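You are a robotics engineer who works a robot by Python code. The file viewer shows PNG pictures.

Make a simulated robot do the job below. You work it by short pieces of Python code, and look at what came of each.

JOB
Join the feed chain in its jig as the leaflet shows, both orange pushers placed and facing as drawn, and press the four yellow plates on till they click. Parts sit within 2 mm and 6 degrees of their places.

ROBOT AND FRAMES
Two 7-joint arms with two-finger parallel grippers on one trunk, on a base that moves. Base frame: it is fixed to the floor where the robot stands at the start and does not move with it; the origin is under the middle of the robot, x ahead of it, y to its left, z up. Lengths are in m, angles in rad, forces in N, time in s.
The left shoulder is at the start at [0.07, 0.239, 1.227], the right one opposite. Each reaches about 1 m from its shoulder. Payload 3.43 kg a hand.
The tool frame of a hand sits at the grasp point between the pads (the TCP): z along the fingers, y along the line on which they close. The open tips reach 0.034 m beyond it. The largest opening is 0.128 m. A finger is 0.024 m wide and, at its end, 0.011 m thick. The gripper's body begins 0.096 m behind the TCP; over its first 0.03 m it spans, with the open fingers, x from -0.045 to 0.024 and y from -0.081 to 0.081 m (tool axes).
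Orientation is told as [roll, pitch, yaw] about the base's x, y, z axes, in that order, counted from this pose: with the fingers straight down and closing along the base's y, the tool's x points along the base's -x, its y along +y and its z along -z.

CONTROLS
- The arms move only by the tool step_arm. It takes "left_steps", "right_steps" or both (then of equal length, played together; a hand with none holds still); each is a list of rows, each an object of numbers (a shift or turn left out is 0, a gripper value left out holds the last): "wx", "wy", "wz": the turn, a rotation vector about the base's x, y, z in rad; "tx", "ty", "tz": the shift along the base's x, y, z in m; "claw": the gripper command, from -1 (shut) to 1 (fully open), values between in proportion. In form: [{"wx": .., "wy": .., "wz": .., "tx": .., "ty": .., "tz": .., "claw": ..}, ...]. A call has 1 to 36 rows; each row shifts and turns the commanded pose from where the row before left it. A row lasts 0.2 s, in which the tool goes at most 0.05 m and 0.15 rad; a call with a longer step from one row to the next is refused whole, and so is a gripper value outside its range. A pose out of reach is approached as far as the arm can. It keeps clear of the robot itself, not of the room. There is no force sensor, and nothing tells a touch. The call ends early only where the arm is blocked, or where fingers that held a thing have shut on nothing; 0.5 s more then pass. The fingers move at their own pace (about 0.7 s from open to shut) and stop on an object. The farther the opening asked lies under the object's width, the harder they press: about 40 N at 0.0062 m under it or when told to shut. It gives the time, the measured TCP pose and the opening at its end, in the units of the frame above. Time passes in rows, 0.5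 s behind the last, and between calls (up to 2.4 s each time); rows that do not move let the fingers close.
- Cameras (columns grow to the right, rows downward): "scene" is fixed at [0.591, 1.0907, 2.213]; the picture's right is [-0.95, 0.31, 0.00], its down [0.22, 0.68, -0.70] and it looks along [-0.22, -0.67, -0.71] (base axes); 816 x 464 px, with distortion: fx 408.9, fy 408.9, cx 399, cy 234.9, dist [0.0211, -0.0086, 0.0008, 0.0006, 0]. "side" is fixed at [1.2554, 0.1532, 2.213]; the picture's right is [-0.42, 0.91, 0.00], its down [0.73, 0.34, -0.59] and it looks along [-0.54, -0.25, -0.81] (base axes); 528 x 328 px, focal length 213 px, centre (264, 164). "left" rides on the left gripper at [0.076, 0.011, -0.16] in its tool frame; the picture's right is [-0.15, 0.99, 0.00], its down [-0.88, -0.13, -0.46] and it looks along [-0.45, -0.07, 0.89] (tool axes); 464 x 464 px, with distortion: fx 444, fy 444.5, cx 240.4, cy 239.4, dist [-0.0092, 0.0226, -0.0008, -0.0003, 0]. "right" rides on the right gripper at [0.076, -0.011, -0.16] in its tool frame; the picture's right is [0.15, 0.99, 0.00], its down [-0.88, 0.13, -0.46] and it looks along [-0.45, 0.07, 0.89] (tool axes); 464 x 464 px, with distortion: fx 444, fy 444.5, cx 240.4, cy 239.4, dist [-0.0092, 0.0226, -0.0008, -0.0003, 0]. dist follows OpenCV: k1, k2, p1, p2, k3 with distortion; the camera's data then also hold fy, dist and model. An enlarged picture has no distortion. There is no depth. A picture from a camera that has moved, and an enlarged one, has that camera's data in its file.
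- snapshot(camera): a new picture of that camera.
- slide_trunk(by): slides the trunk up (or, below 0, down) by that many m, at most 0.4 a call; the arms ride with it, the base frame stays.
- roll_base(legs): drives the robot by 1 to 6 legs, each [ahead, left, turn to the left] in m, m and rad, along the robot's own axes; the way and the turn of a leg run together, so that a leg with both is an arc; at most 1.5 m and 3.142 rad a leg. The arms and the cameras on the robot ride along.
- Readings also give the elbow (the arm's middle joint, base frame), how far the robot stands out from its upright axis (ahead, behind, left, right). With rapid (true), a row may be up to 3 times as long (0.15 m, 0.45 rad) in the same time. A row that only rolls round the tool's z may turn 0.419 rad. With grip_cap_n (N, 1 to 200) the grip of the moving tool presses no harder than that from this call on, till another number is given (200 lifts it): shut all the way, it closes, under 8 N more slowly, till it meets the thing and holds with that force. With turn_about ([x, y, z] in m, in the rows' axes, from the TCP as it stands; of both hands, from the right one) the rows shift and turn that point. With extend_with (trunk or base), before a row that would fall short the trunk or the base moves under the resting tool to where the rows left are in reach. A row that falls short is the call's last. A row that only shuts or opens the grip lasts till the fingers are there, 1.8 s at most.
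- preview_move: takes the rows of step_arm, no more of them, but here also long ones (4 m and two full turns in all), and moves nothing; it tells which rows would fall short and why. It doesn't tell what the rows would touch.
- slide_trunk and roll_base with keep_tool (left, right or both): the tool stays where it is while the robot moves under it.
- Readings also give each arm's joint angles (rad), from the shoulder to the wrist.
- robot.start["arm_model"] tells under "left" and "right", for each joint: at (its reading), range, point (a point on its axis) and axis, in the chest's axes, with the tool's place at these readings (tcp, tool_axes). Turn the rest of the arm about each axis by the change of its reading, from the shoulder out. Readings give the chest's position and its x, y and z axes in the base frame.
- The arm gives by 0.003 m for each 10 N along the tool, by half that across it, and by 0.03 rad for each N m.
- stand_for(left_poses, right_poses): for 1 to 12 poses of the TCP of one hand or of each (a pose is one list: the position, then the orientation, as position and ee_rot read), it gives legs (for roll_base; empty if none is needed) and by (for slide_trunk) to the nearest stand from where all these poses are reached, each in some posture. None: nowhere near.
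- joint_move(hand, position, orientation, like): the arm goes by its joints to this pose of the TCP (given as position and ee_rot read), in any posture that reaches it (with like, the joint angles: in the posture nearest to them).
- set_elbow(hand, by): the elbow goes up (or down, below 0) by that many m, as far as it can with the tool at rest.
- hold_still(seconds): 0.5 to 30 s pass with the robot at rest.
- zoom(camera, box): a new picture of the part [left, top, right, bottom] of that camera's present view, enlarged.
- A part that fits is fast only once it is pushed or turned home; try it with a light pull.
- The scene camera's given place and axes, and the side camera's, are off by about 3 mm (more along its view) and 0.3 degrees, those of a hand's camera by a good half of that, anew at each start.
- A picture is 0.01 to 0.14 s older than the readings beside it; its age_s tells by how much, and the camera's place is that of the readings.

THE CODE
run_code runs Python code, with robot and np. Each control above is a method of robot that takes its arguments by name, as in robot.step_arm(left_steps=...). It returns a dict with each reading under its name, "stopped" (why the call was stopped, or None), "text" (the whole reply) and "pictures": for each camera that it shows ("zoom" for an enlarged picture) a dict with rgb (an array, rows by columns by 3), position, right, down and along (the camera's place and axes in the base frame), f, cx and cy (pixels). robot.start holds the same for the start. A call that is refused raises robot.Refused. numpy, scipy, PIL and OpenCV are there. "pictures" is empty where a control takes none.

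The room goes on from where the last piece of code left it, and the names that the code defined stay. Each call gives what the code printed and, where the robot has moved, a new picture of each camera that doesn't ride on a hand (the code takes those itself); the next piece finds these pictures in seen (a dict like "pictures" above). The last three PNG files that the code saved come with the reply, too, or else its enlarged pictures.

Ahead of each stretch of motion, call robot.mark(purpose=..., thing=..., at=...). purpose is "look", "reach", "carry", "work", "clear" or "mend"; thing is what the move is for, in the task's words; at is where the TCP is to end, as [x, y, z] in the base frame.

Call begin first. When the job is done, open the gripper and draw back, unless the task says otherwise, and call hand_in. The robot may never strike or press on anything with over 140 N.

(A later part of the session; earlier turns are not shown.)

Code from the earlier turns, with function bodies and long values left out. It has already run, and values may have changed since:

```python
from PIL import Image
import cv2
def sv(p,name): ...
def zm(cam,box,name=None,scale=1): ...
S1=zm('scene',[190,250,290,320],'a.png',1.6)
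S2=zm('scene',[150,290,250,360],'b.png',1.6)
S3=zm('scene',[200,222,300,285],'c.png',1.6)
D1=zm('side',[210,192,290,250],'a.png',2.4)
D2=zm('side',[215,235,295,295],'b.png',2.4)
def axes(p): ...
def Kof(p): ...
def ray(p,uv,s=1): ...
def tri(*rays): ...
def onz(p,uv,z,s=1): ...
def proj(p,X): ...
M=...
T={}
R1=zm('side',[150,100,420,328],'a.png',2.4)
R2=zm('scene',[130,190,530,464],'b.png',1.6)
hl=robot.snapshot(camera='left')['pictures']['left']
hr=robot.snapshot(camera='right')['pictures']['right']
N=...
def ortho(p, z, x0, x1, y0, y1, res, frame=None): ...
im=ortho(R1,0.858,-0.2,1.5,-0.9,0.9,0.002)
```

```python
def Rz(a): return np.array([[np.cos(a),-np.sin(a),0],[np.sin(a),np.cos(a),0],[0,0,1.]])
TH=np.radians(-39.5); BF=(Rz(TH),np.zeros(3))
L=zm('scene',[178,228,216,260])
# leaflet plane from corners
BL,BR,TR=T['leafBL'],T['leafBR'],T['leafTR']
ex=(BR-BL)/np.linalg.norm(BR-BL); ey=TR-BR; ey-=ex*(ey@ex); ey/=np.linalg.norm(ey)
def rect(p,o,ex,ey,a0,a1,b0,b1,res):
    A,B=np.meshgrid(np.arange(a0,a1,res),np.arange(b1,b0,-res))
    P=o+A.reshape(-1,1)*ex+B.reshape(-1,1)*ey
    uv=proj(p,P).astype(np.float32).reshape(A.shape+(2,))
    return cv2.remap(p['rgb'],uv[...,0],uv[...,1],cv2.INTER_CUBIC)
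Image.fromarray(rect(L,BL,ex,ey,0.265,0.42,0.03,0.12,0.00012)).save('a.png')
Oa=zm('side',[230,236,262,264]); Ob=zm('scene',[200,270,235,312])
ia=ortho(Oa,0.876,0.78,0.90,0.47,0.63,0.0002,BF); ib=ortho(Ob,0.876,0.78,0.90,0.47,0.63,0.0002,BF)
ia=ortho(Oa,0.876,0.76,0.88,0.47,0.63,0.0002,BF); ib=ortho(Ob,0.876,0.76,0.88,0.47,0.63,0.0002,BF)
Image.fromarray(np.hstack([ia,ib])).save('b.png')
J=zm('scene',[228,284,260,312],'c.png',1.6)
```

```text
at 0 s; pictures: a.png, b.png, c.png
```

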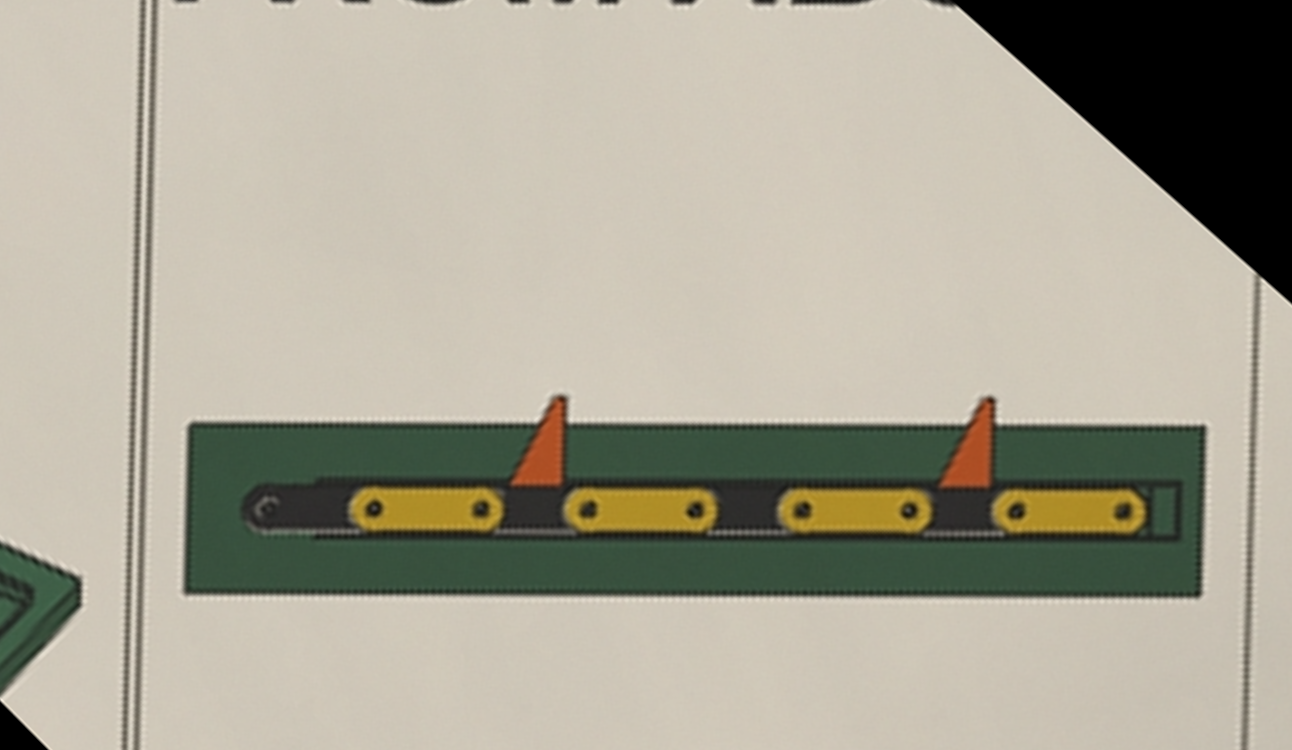

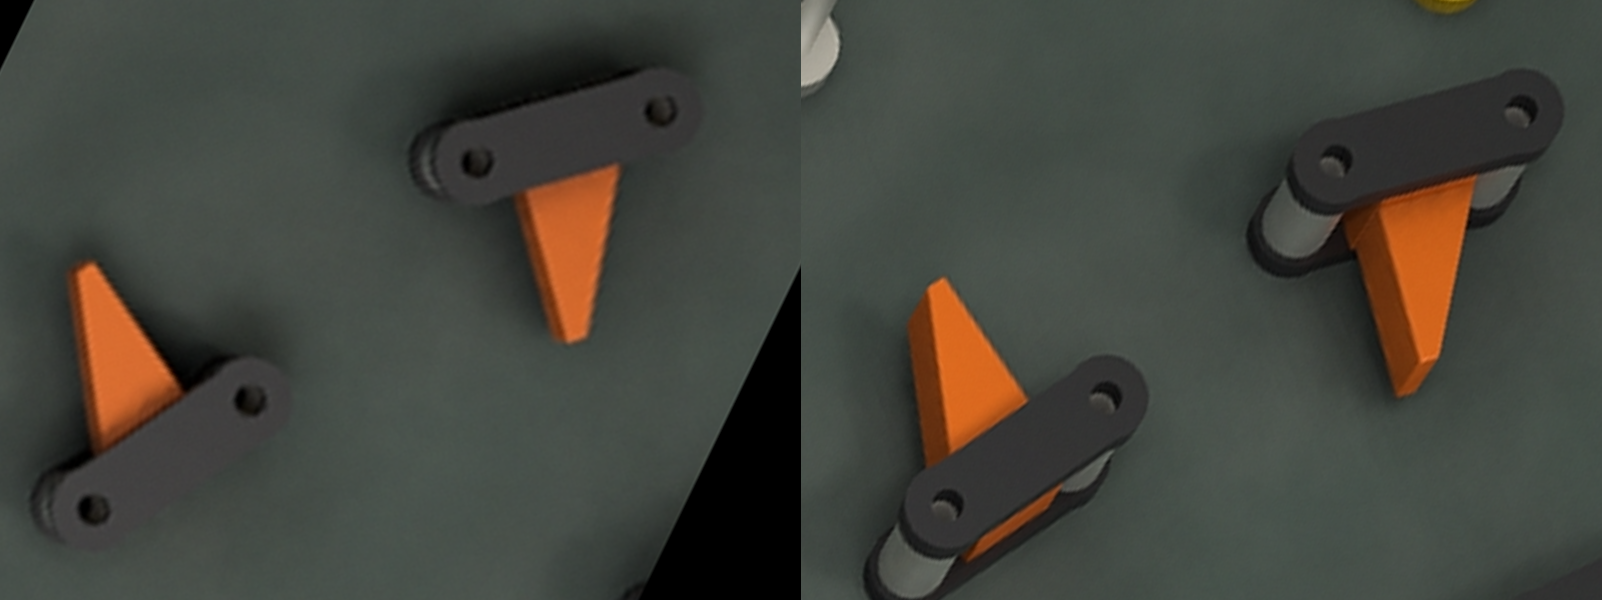

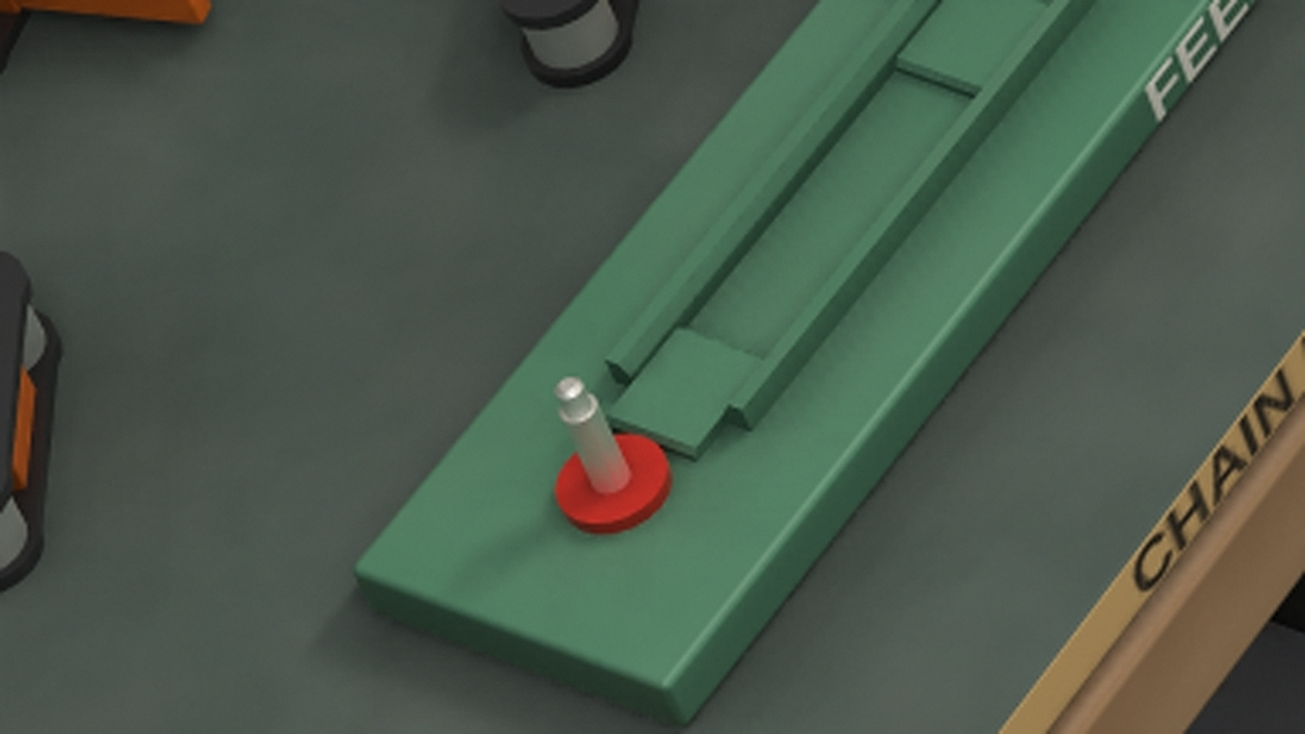

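```python
F1=zm('left',[50,175,140,265]); F2=zm('left',[355,135,445,225])
def Rx(a): return np.array([[1,0,0],[0,np.cos(a),-np.sin(a)],[0,np.sin(a),np.cos(a)]])
def Ry(a): return np.array([[np.cos(a),0,np.sin(a)],[0,1,0],[-np.sin(a),0,np.cos(a)]])
R0=np.diag([-1.,1,-1])
def Rt(e): return Rz(e[2])@Ry(e[1])@Rx(e[0])@R0
st=robot.start
P0=np.array(st['left_position']);RR=Rt(st['left_ee_rot'])
print(RR.T@(hl['position']-P0)); print(RR.T@axes(hl))
ims=[]
for p,s in ((F1,-1),(F2,1)):
    im=cv2.resize(p['rgb'],None,fx=1.7,fy=1.7,interpolation=cv2.INTER_CUBIC)
    im=np.clip(im*1.7,0,255).astype(np.uint8)
    for x in (-.012,.012):
        for dy in (0,.011):
            uv=proj(p,P0+RR@np.array([x,s*(0.0639+dy),0.034]))[0]*1.7
            cv2.circle(im,(int(uv[0]),int(uv[1])),3,(255,0,0),-1)
    ims.append(im)
Image.fromarray(np.hstack(ims)).save('a.png')
B=lambda X: Rz(TH).T@np.array(X)
W=lambda X: Rz(TH)@np.array(X)
for uv in [(484,3),(560,55)]: print(B(onz(hl,uv,0,1.5)),B(onz(hl,uv,0.15,1.5)))
for k in ['grey1','grey3','cap','leafBR','leafTR','red']: print(k,B(T[k]))
print({k:v for k,v in F1.items() if k!='rgb'})
zm('side',[195,110,275,215],'b.png',2.4);
```

```text
[ 0.0775  0.0102 -0.1599]
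[[-0.1483 -0.8793 -0.4526]
 [ 0.9889 -0.1319 -0.0679]
 [-0.     -0.4576  0.8891]]
[0.1791 0.7054 0.    ] [0.1941 0.686  0.15  ]
[0.1756 0.8655 0.    ] [0.1911 0.8272 0.15  ]
grey1 [0.5542 0.7084 0.6885]
grey3 [-0.3369  0.71    0.6941]
cap [0.4769 0.8132 0.9074]
leafBR [1.0075 0.3186 0.8607]
leafTR [1.1653 0.3152 1.1086]
red [0.6844 0.5656 0.8977]
{'position': array([0.5806, 0.2222, 1.2722]), 'right': array([ 0.1473,  0.9891, -0.0006]), 'down': array([ 0.8813, -0.131 ,  0.4541]), 'along': array([ 0.4491, -0.0674, -0.8909]), 'f': 2284.9, 'cx': 980.6, 'cy': 331.3, 'age_s': 0.016}
at 0 s; pictures: a.png, b.png
```

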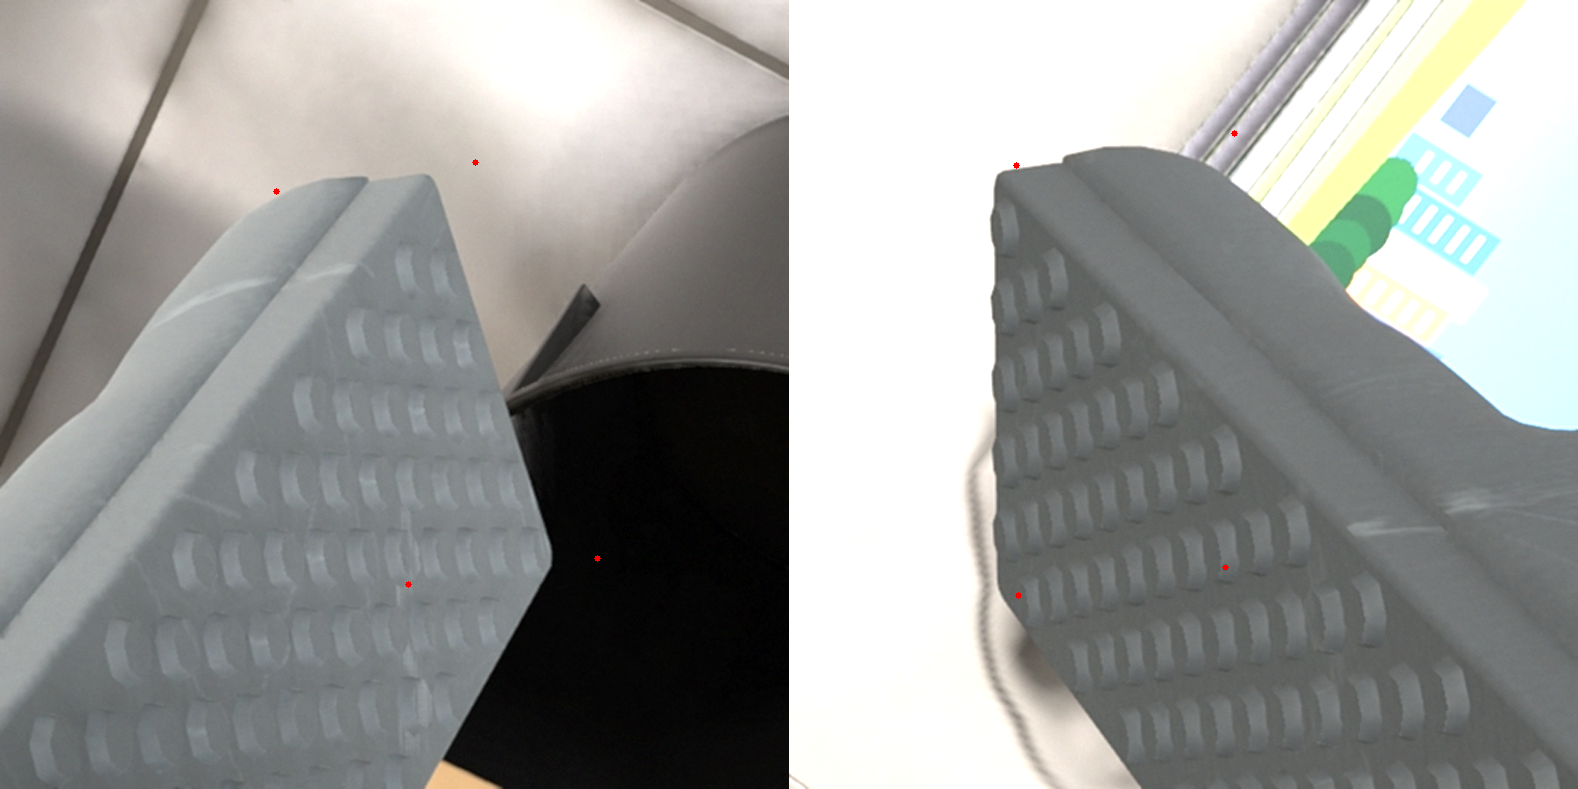

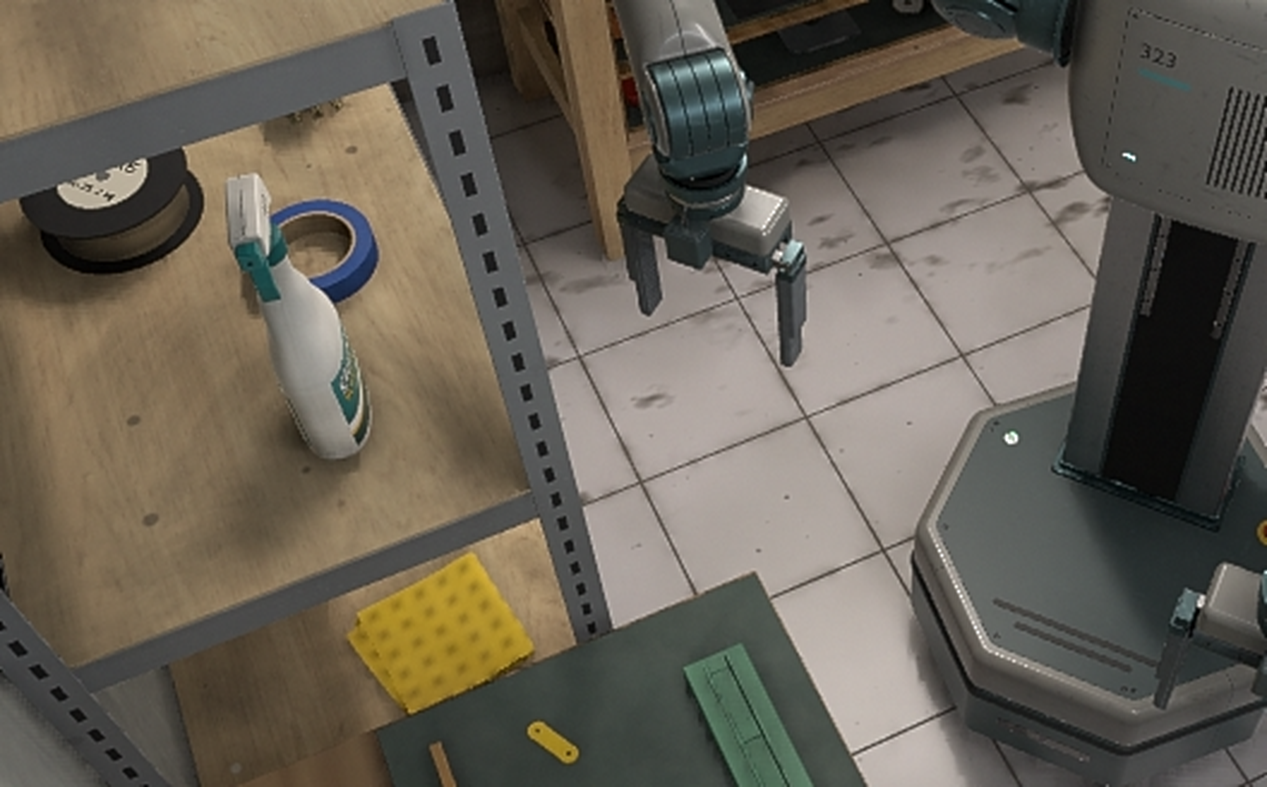

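```python
tgt=W([0.16,0.29,0])[:2]; th=np.radians(-53.5)
def Vm(t): return np.array([[np.sin(t),-(1-np.cos(t))],[1-np.cos(t),np.sin(t)]])/t
al=np.linalg.solve(Vm(th),tgt); print(tgt,al)
for t in np.linspace(0.01,1,8):
    c=Vm(th*t)@al*t
    f=lambda p:B(Rz(th*t)@np.array(p)+np.r_[c,0])[:2]
    print(round(t,2),'base',f([0,0,0]),'RH',f([0.555,-0.225,0]),f([0.555,-0.425,0]),'LH',f([0.66,0.212,0]),'LE',f([0.438,0.457,0]))
sc=robot.start['pictures']['scene']; sd=robot.start['pictures']['side']
print(proj(sc,W([0.43,1.0,1.2])),proj(sd,W([0.43,1.0,1.2])))
FT0=dict(open=0.1278,obs=[(F1,(431,174),(.012,-1)),(F1,(553,565),(-.012,-1)),(F2,(997-789,173),(.012,1)),(F2,(999-789,594),(-.012,1))])
```

```text
[0.3079 0.122 ] [0.2283 0.2568]
0.01 base [0.0001 0.0034] RH [0.5732 0.1775] [0.6989 0.022 ] LH [0.38   0.5833] LE [0.0533 0.6342]
0.15 base [0.0056 0.0517] RH [0.5966 0.1488] [ 0.7008 -0.0219] LH [0.4585 0.5765] LE [0.1414 0.6699]
0.29 base [0.0174 0.0988] RH [0.616  0.1172] [ 0.6968 -0.0657] LH [0.5354 0.5594] LE [0.2334 0.6938]
0.43 base [0.0352 0.1439] RH [0.631  0.0834] [ 0.6871 -0.1086] LH [0.6094 0.5323] LE [0.3277 0.7053]
0.58 base [0.0589 0.1863] RH [0.6415 0.0479] [ 0.6718 -0.1498] LH [0.6792 0.4957] LE [0.4227 0.7043]
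0.72 base [0.0879 0.2253] RH [0.6473 0.0113] [ 0.6512 -0.1887] LH [0.7436 0.4503] LE [0.5168 0.6908]
0.86 base [0.1218 0.26  ] RH [ 0.6481 -0.0258] [ 0.6257 -0.2245] LH [0.8014 0.3967] LE [0.6083 0.6651]
1.0 base [0.16 0.29] RH [ 0.6441 -0.0626] [ 0.5957 -0.2566] LH [0.8517 0.336 ] LE [0.6955 0.6275]
[[183.1297 392.0642]] [[367.8272 284.5101]]
at 0 s; pictures: none, as the robot has not moved
```

```python
robot.mark(purpose='reach',thing='the first pin plate of the feed chain',at=[float(x) for x in W([0.85,0.336,1.112])])
r=robot.roll_base(legs=[[float(al[0]),float(al[1]),float(th)]])
print(r['text']); print(r['pictures'].keys())
s=robot.snapshot(camera='left'); print(s['text']); print(s.keys()); h=s['pictures']['left']
Image.fromarray(h['rgb']).resize((928,928),Image.LANCZOS).save('a.png')
P0=np.array(r['left_position']);RR=Rt(r['left_ee_rot'])
print(RR.T@(h['position']-P0)); print(RR.T@axes(h))
```

```text
t: 3.0
left_position: [0.8595, -0.2876, 1.1131]
left_ee_rot: [0.001, 0.003, -0.945]
left_opening: 0.1278
left_joint angles: [1.639, 0.607, -1.337, 1.548, -1.522, 1.843, -2.187]
left_elbow: [0.934, 0.0353, 1.2589]
right_position: [0.3309, -0.4724, 1.1434]
right_ee_rot: [0.002, 0.001, -0.948]
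right_opening: 0.1279
right_joint angles: [-0.49, 2.375, 0.522, 2.053, 2.161, -1.173, 0.766]
right_elbow: [0.021, -0.383, 1.4962]
trunk travel left (down, up): [-0.707, 0.233]
robot x, y, heading: [0.3074, 0.1256, -0.947]
stands out: [0.711, 0.299, 0.538, 0.613]
chest position: [0.3058, 0.1194, 1.2269]
chest axes: [[0.5836, -0.812, -0.0034], [0.812, 0.5836, 0.0007], [0.0014, -0.0031, 1.0]]
dict_keys([])
taken
dict_keys(['stopped', 'text', 'taken', 'pictures'])
[ 0.0778  0.0114 -0.1614]
[[-0.1495 -0.8793 -0.4522]
 [ 0.9888 -0.1334 -0.0675]
 [-0.001  -0.4572  0.8894]]
at 3 s; pictures: scene, side, a.png
```

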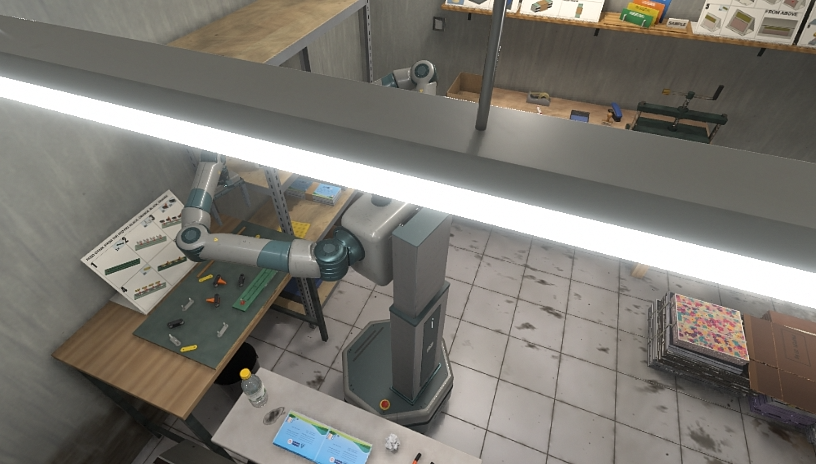

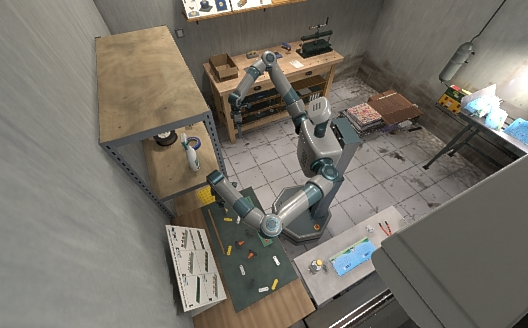

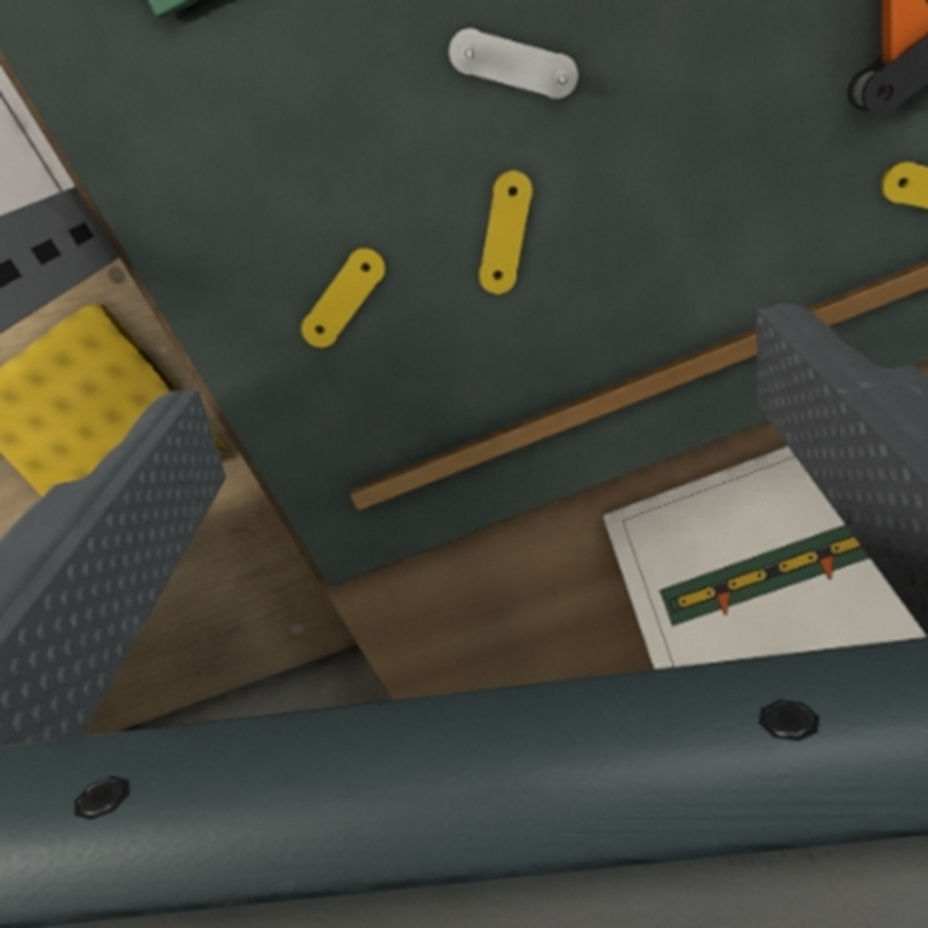

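```python
LOG=[]
def zat(X,size=80,cam='left',full=None):
    if full is None: full=robot.snapshot(camera=cam)['pictures'][cam]
    uv=proj(full,X)[0]; H,Wd=full['rgb'].shape[:2]
    hs=size/2; hv=hs*H/Wd
    u=min(max(uv[0],hs),Wd-hs); v=min(max(uv[1],hv),H-hv)
    return zm(cam,[float(u-hs),float(v-hv),float(u+hs),float(v+hv)])
V0=dict(r=r,full=h)
V0['P1']=zm('left',[217,0,297,80]); V0['Y2']=zm('left',[213,76,293,156]); V0['Y1']=zm('left',[132,109,212,189]); V0['O1']=zm('left',[384,20,464,100])
LOG.append(V0)
def up(p,s=2): return cv2.resize(p['rgb'],None,fx=s,fy=s,interpolation=cv2.INTER_CUBIC)
Image.fromarray(up(V0['P1'],3)).save('a.png')
Image.fromarray(np.hstack([up(V0['Y2']),up(V0['O1'])])).save('b.png')
SP3=zat(T['P3a']/2+T['P3b']/2-[0,0,0.012],50,'scene'); Image.fromarray(up(SP3,2)).save('c.png')
print({k:v for k,v in V0['P1'].items() if k!='rgb'})
```

```text
{'position': array([ 0.8233, -0.2184,  1.2747]), 'right': array([0.8889, 0.4579, 0.0015]), 'down': array([ 0.4073, -0.7922,  0.4544]), 'along': array([ 0.2093, -0.4033, -0.8908]), 'f': 2572.3, 'cx': 135.6, 'cy': 1385.6, 'age_s': 0.014}
at 3 s; pictures: a.png, b.png, c.png
```

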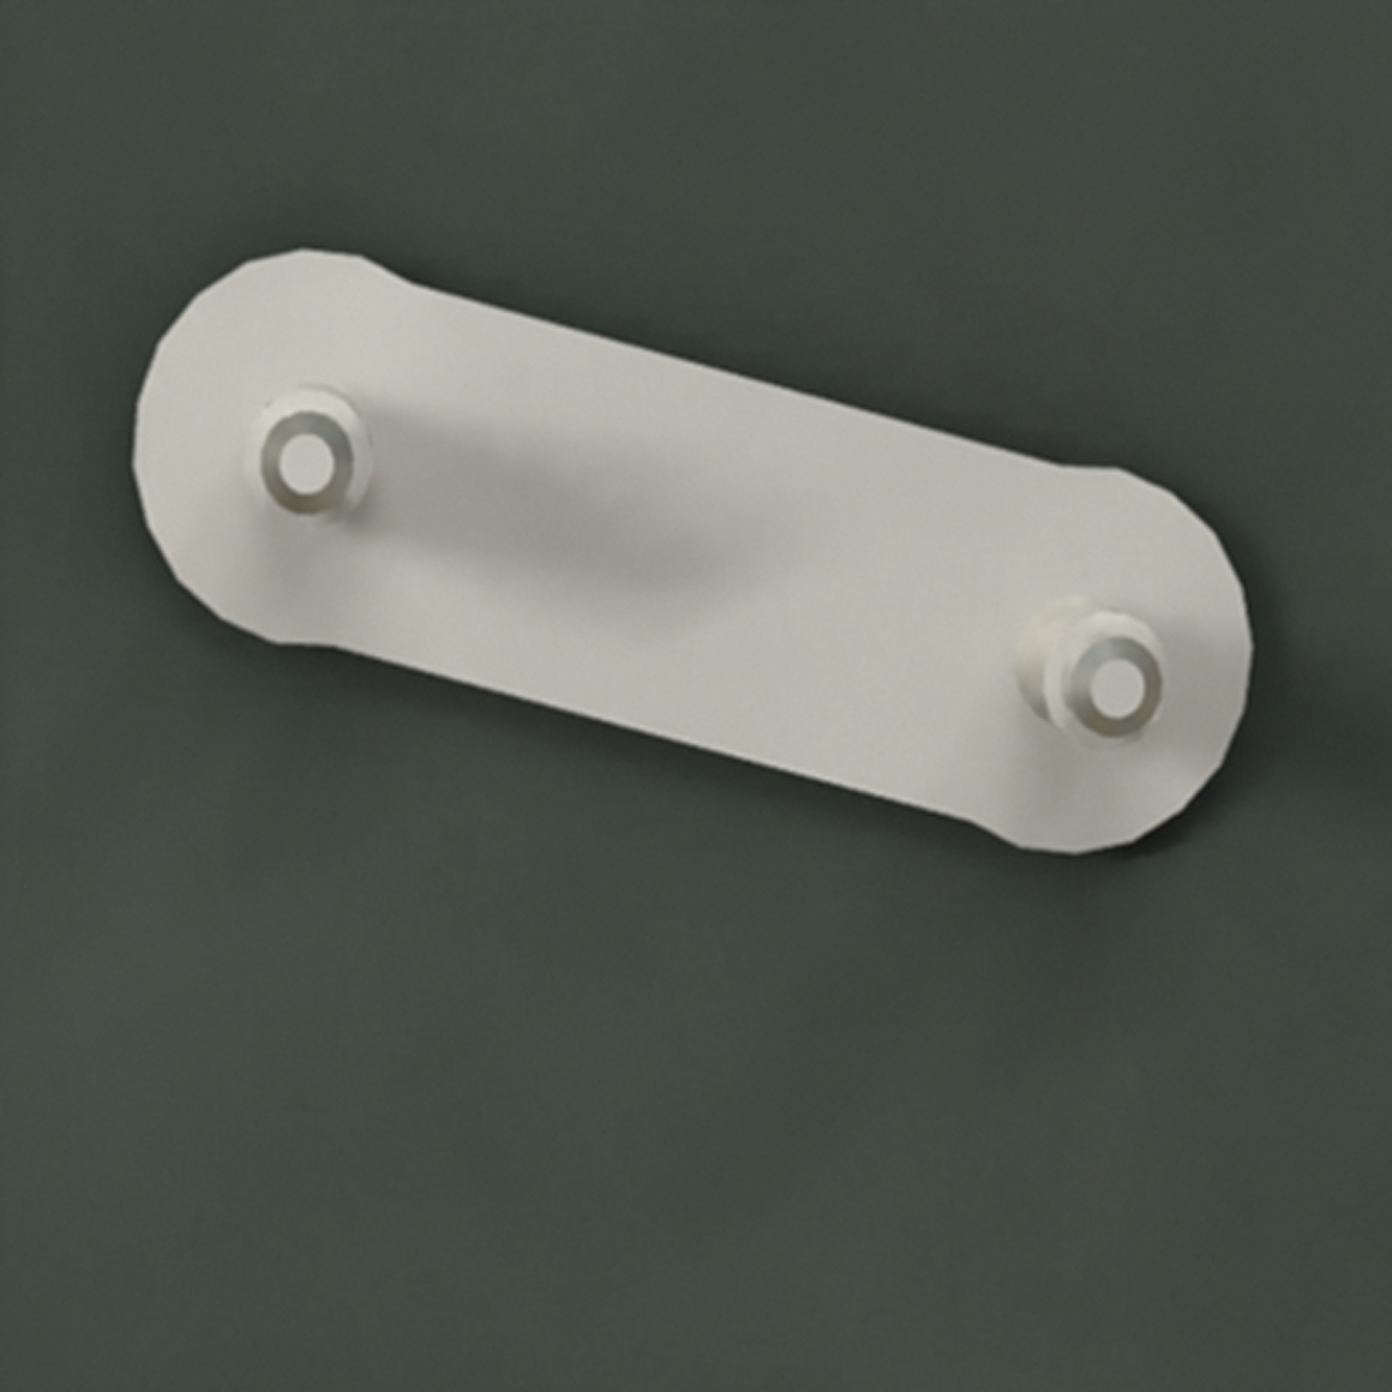

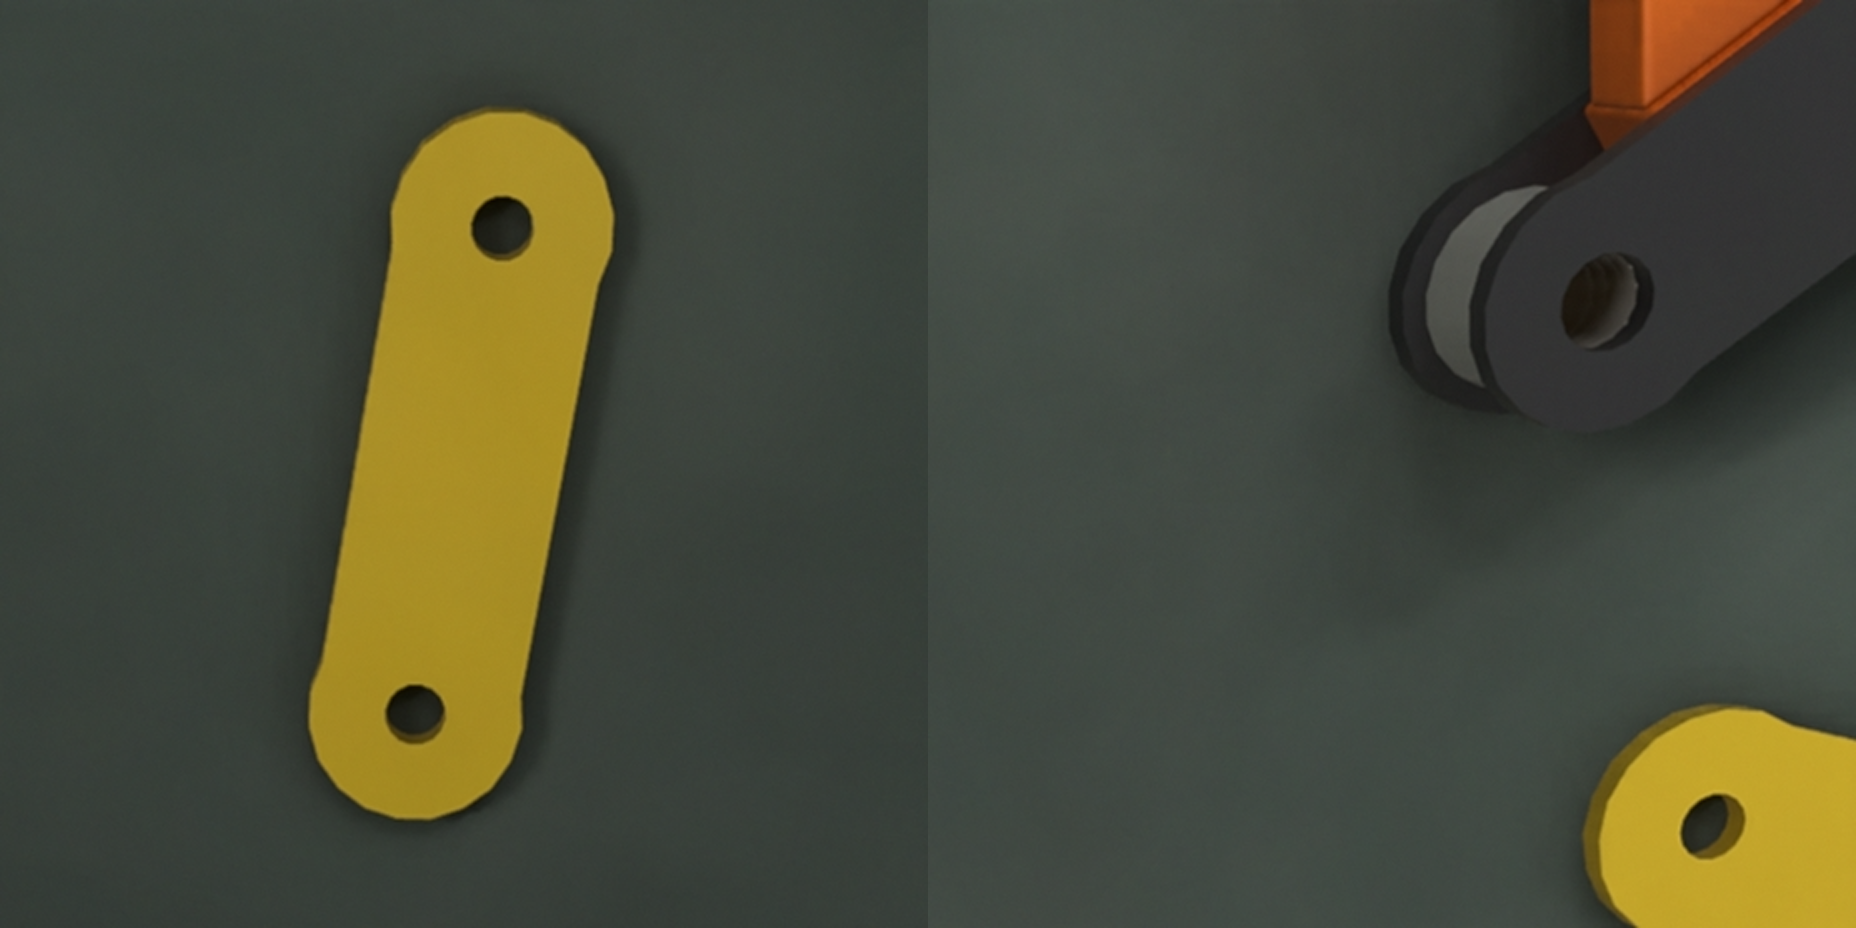

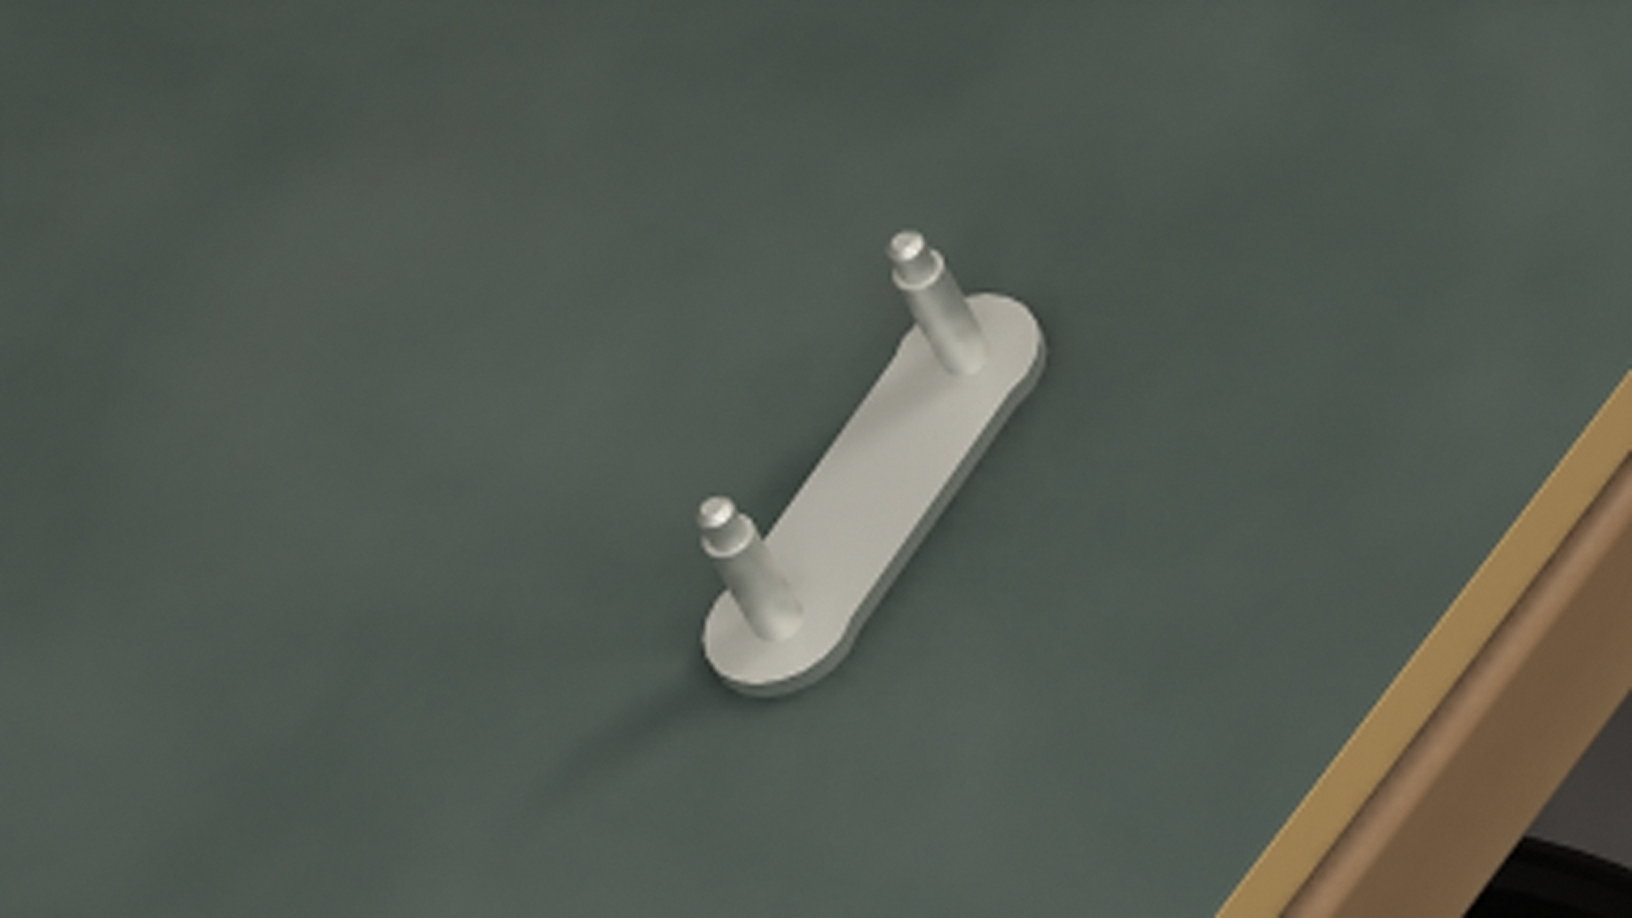

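```python
from scipy.optimize import least_squares
from scipy.ndimage import map_coordinates, gaussian_filter, gaussian_filter1d
from scipy.spatial.transform import Rotation as Rot
def samp(p,P,sig=0.7):
    key='_g%.1f'%sig
    if key not in p: p[key]=gaussian_filter(p['rgb'].astype(np.float32),(sig,sig,0))
    uv=proj(p,P.reshape(-1,3))
    out=np.stack([map_coordinates(p[key][...,c],[uv[:,1],uv[:,0]],order=1,cval=np.nan) for c in range(3)],-1)
    return out.reshape(P.shape[:-1]+(3,))
def edges(p,P,Nn,w,pol=0,n=41):
    t=np.linspace(-w,w,n); S=samp(p,P[:,None,:]+t[None,:,None]*Nn[:,None,:])
    G=np.gradient(S,axis=1)
    g=np.linalg.norm(G,axis=2) if pol==0 else np.maximum(pol*G.sum(2),0)
    ok=~np.isnan(g).any(1); g=np.nan_to_num(g); g=gaussian_filter1d(g,1.0,axis=1)
    i=g.argmax(1); ok&=(i>0)&(i<n-1); i=np.clip(i,1,n-2); k=np.arange(len(P))
    a,b,c=g[k,i-1],g[k,i],g[k,i+1]; d=0.5*(a-c)/np.minimum(a-2*b+c,-1e-9)
    return t[i]+d*(t[1]-t[0]),b*ok/(t[1]-t[0])*1e-4
def circ(p,c,r,pol=0,w=0.0008,a0=0,a1=360,fix=False):
    c=np.array(c,float)
    for ww in (w,w*0.6,max(w*0.4,0.00025)):
        a=np.radians(np.linspace(a0,a1,72,endpoint=False)); Nn=np.c_[np.cos(a),np.sin(a),0*a]
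        d,g=edges(p,c+r*Nn,Nn,ww,pol); Q=(c+(r+d)[:,None]*Nn)[g>0]
        f=lambda x:(np.hypot(Q[:,0]-c[0]-x[0]/1e3,Q[:,1]-c[1]-x[1]/1e3)-r-(0 if fix else x[2]/1e3))*1e3
        s=least_squares(f,np.zeros(3),loss='cauchy',f_scale=0.06); c[:2]+=s.x[:2]/1e3
        if not fix: r+=s.x[2]/1e3
    return c,r,float(np.median(np.abs(s.fun)))
p=V0['Y2']
ca=circ(p,onz(p,(502,227),0.861,2),0.0025,1); cb=circ(p,onz(p,(415,713),0.861,2),0.0025,1); print(ca,cb,np.linalg.norm(ca[0]-cb[0]))
ang=np.degrees(np.arctan2(*(ca[0]-cb[0])[1::-1]))
ea=circ(p,ca[0],0.009,-1,a0=ang-95,a1=ang+95); eb=circ(p,cb[0],0.009,-1,a0=ang+85,a1=ang+275); print(ea,eb,np.linalg.norm(ea[0]-eb[0]))
p=V0['P1']
pa=circ(p,onz(p,(306,463),0.885,3),0.00125,-1,0.0004); pb=circ(p,onz(p,(1118,688),0.885,3),0.00125,-1,0.0004); print(pa,pb,np.linalg.norm(pa[0]-pb[0]))
print(circ(p,pa[0],0.00215,1,0.0004))
print(np.linalg.norm(onz(p,(243,455),0.88,3)-onz(p,(372,455),0.88,3)))
print('width',np.linalg.norm(np.cross(onz(p,(415,284),0.861,3)-onz(p,(335,646),0.861,3),(pb[0]-pa[0])/0.038)))
p=V0['O1']; print(circ(p,onz(p,(1607-928,301),0.877,2),0.0033,1,0.0006))
print(tri(ray(V0['P1'],(306,463),3),ray(S3,(723,381),1.6)),tri(ray(V0['P1'],(306,463),3),ray(D1,(485,318),2.4)))
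# pin heights from the oblique view
c1=onz(SP3,(775,618),0.864,2); print(c1)
for uv in [(715,509),(727,535)]:
    X,e=tri(ray(SP3,uv,2),(c1,np.array([0,0,1.]))); print(X-c1,e)
```

```text
(array([ 0.8669, -0.2705,  0.861 ]), np.float64(0.0023942994638974564), 0.022078783368336807) (array([ 0.8785, -0.3071,  0.861 ]), np.float64(0.002393233505532096), 0.014717252515749898) 0.03838347608225711
(array([ 0.8669, -0.2705,  0.861 ]), np.float64(0.00862823986835076), 0.030549683457671534) (array([ 0.8785, -0.307 ,  0.861 ]), np.float64(0.008630348770629162), 0.029866137037315783) 0.03825664267223367
(array([ 0.8242, -0.229 ,  0.885 ]), np.float64(0.0012277443806605747), 0.014250742966158154) (array([ 0.8617, -0.2202,  0.885 ]), np.float64(0.0012230958740064382), 0.017599237053176148) 0.03850633043520887
(array([ 0.8242, -0.2289,  0.885 ]), np.float64(0.002124174775184621), 0.017583145669808516)
0.005950226044965113
width 0.0164932127698203
(array([ 0.9831, -0.1636,  0.877 ]), np.float64(0.0032264846145068555), 0.022760815644503902)
(array([ 0.8176, -0.23  ,  0.888 ]), [0.0066959393728516295, 0.006695939372851539]) (array([ 0.823 , -0.2274,  0.8871]), [0.001962489159327585, 0.001962489159327457])
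[0.9744 0.1129 0.864 ]
[-0.0002 -0.0001  0.0239] [0.00017995001001557215, 0.00017995001001587204]
[-0.     -0.      0.0185] [3.176589866978948e-05, 3.176589866979711e-05]
at 3 s; pictures: none, as the robot has not moved
```

```python
CMD=dict(p=np.array(r['left_position'],float),yaw=float(r['left_ee_rot'][2]),op=0.128,tilt=np.zeros(2))
V0['cmd']={k:np.copy(v) for k,v in CMD.items()}
claw=lambda o: float(np.clip(o/0.064-1,-1,1))
def plan(pts,yaw=None,op=None,v=0.04,tilt=None,rw=(0,1),ow=(0,0.7),nmin=1,corner=0.03,wmax=0.14):
    P=[CMD['p']]+[np.array(q,float) for q in pts]; path=[P[0]]
    for i in range(1,len(P)-1):
        a,b,c=P[i-1],P[i],P[i+1]; la,lc=np.linalg.norm(b-a),np.linalg.norm(c-b)
        s=b+(a-b)/la*min(corner,la*0.5); e=b+(c-b)/lc*min(corner,lc*0.5)
        path+=[(1-t)**2*s+2*t*(1-t)*b+t*t*e for t in np.linspace(0,1,12)]
    path.append(P[-1]); path=np.array(path)
    s=np.r_[0,np.cumsum(np.linalg.norm(np.diff(path,axis=0),axis=1)+1e-12)]
    dy=0 if yaw is None else yaw-CMD['yaw']; dt=np.zeros(2) if tilt is None else np.array(tilt)-CMD['tilt']
    o1=CMD['op'] if op is None else op
    def prof(t,a=0.3):
        t=np.clip(t,0,1); vm=1/(1-a)
        return np.where(t<a,vm*t*t/(2*a),np.where(t>1-a,1-vm*(1-t)**2/(2*a),vm*(t-a/2)))
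    for n in range(nmin,37):
        t=np.linspace(0,1,n+1); Q=np.stack([np.interp(prof(t,0.4)*s[-1],s,path[:,k]) for k in range(3)],1)
        f=prof((t-rw[0])/(rw[1]-rw[0]),0.15)
        if np.linalg.norm(np.diff(Q,axis=0),axis=1).max()<=v and np.abs(np.diff(f)).max()*np.linalg.norm([dy,*dt])<=wmax: break
    else: raise Exception('too long')
    o=CMD['op']+(o1-CMD['op'])*np.clip((t-ow[0])/(ow[1]-ow[0]),0,1)
    rows=[];last=CMD['op']
    for i in range(n):
        d=Q[i+1]-Q[i]; df=f[i+1]-f[i]
        row=dict(tx=float(d[0]),ty=float(d[1]),tz=float(d[2]),wx=float(dt[0]*df),wy=float(dt[1]*df),wz=float(dy*df))
        if op is not None and ((abs(o[i+1]-last)>=0.004 and abs(o[i+1]-o1)>=0.004) or (abs(o[i+1]-o1)<1e-9 and abs(last-o1)>1e-9)): row['claw']=claw(o[i+1]); last=o[i+1]
        rows.append(row)
    return rows,dict(p=P[-1].copy(),yaw=CMD['yaw']+dy,op=o1,tilt=CMD['tilt']+dt)
HIST=[]
def run(rows,new,**kw):
    global r
    r=robot.step_arm(left_steps=rows,**kw); CMD.update(new)
    HIST.append((dict((k,np.copy(v)) for k,v in CMD.items()),{k:v for k,v in r.items() if k!='pictures'}))
    print('t',r['t'],'rows',len(rows),'stopped',r['stopped'],'| pos',np.array(r['left_position']),'pos-cmd mm',((np.array(r['left_position'])-CMD['p'])*1e3).round(1),'rot',r['left_ee_rot'],'cmd yaw %.3f'%CMD['yaw'],'open',r['left_opening'],'\n   q',r['left_joint angles'],'chest',r['chest position'])
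    return r
def go(pts,kw={},**k):
    rows,new=plan(pts,**k); return run(rows,new,**kw)
def grip(o,**kw):
    return run([dict(claw=claw(o))],dict(op=o),**kw)
def mark(purpose,thing,at): robot.mark(purpose=purpose,thing=thing,at=[round(float(x),4) for x in at])
def view():
    v=dict(r=r,full=robot.snapshot(camera='left')['pictures']['left'],cmd={k:np.copy(x) for k,x in CMD.items()}); LOG.append(v); return v
c=(pa[0]+pb[0])/2; d=pb[0]-pa[0]; yaw=np.arctan2(d[1],d[0])-np.pi/2
hov=np.r_[c[:2],0.888+0.034+0.015]
rows,new=plan([hov+[0,0,0.05],hov],yaw=yaw,op=0.064)
print(len(rows)); pv=robot.preview_move(left_steps=rows); print(pv['text'])
```

```text
8
every row is in reach
at 3 s; pictures: scene, side
```

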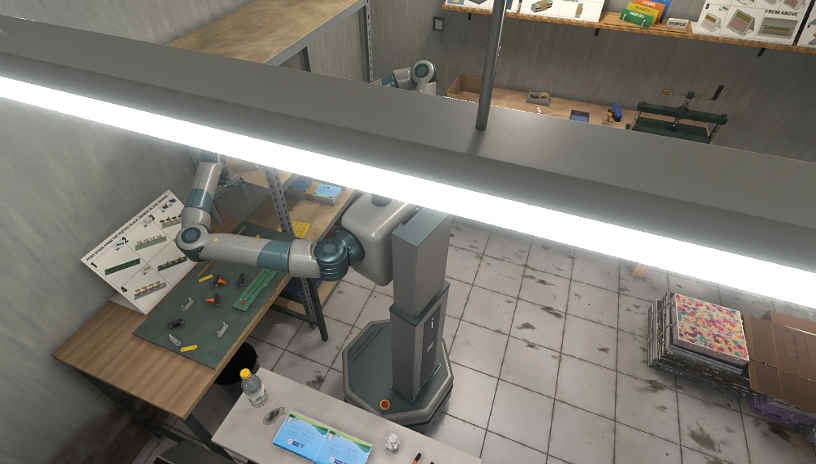

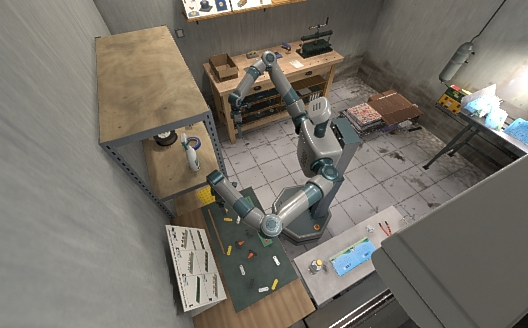

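```python
mark('reach','the first pin plate of the feed chain',np.r_[c[:2],0.902])
run(rows,new)
V1=view(); h=V1['full']
def camrel(v):
    P0=np.array(v['r']['left_position']);RR=Rt(v['r']['left_ee_rot']); return RR.T@(v['full']['position']-P0),RR.T@axes(v['full'])
print(*camrel(V1),sep='\n')
Image.fromarray(up(h)).save('a.png')
```

```text
t 5.8 rows 8 stopped None | pos [ 0.8433 -0.2231  0.9375] pos-cmd mm [0.3 1.5 0.5] rot [0.003, 0.003, -1.345] cmd yaw -1.340 open 0.0641 
   q [1.452, 0.766, -1.539, 1.826, -1.67, 1.546, -2.478] chest [0.3076, 0.1187, 1.226]
[ 0.0764  0.0107 -0.1591]
[[-0.1467 -0.8807 -0.4503]
 [ 0.9892 -0.1306 -0.067 ]
 [ 0.0002 -0.4553  0.8904]]
at 6 s; pictures: scene, side, a.png
```

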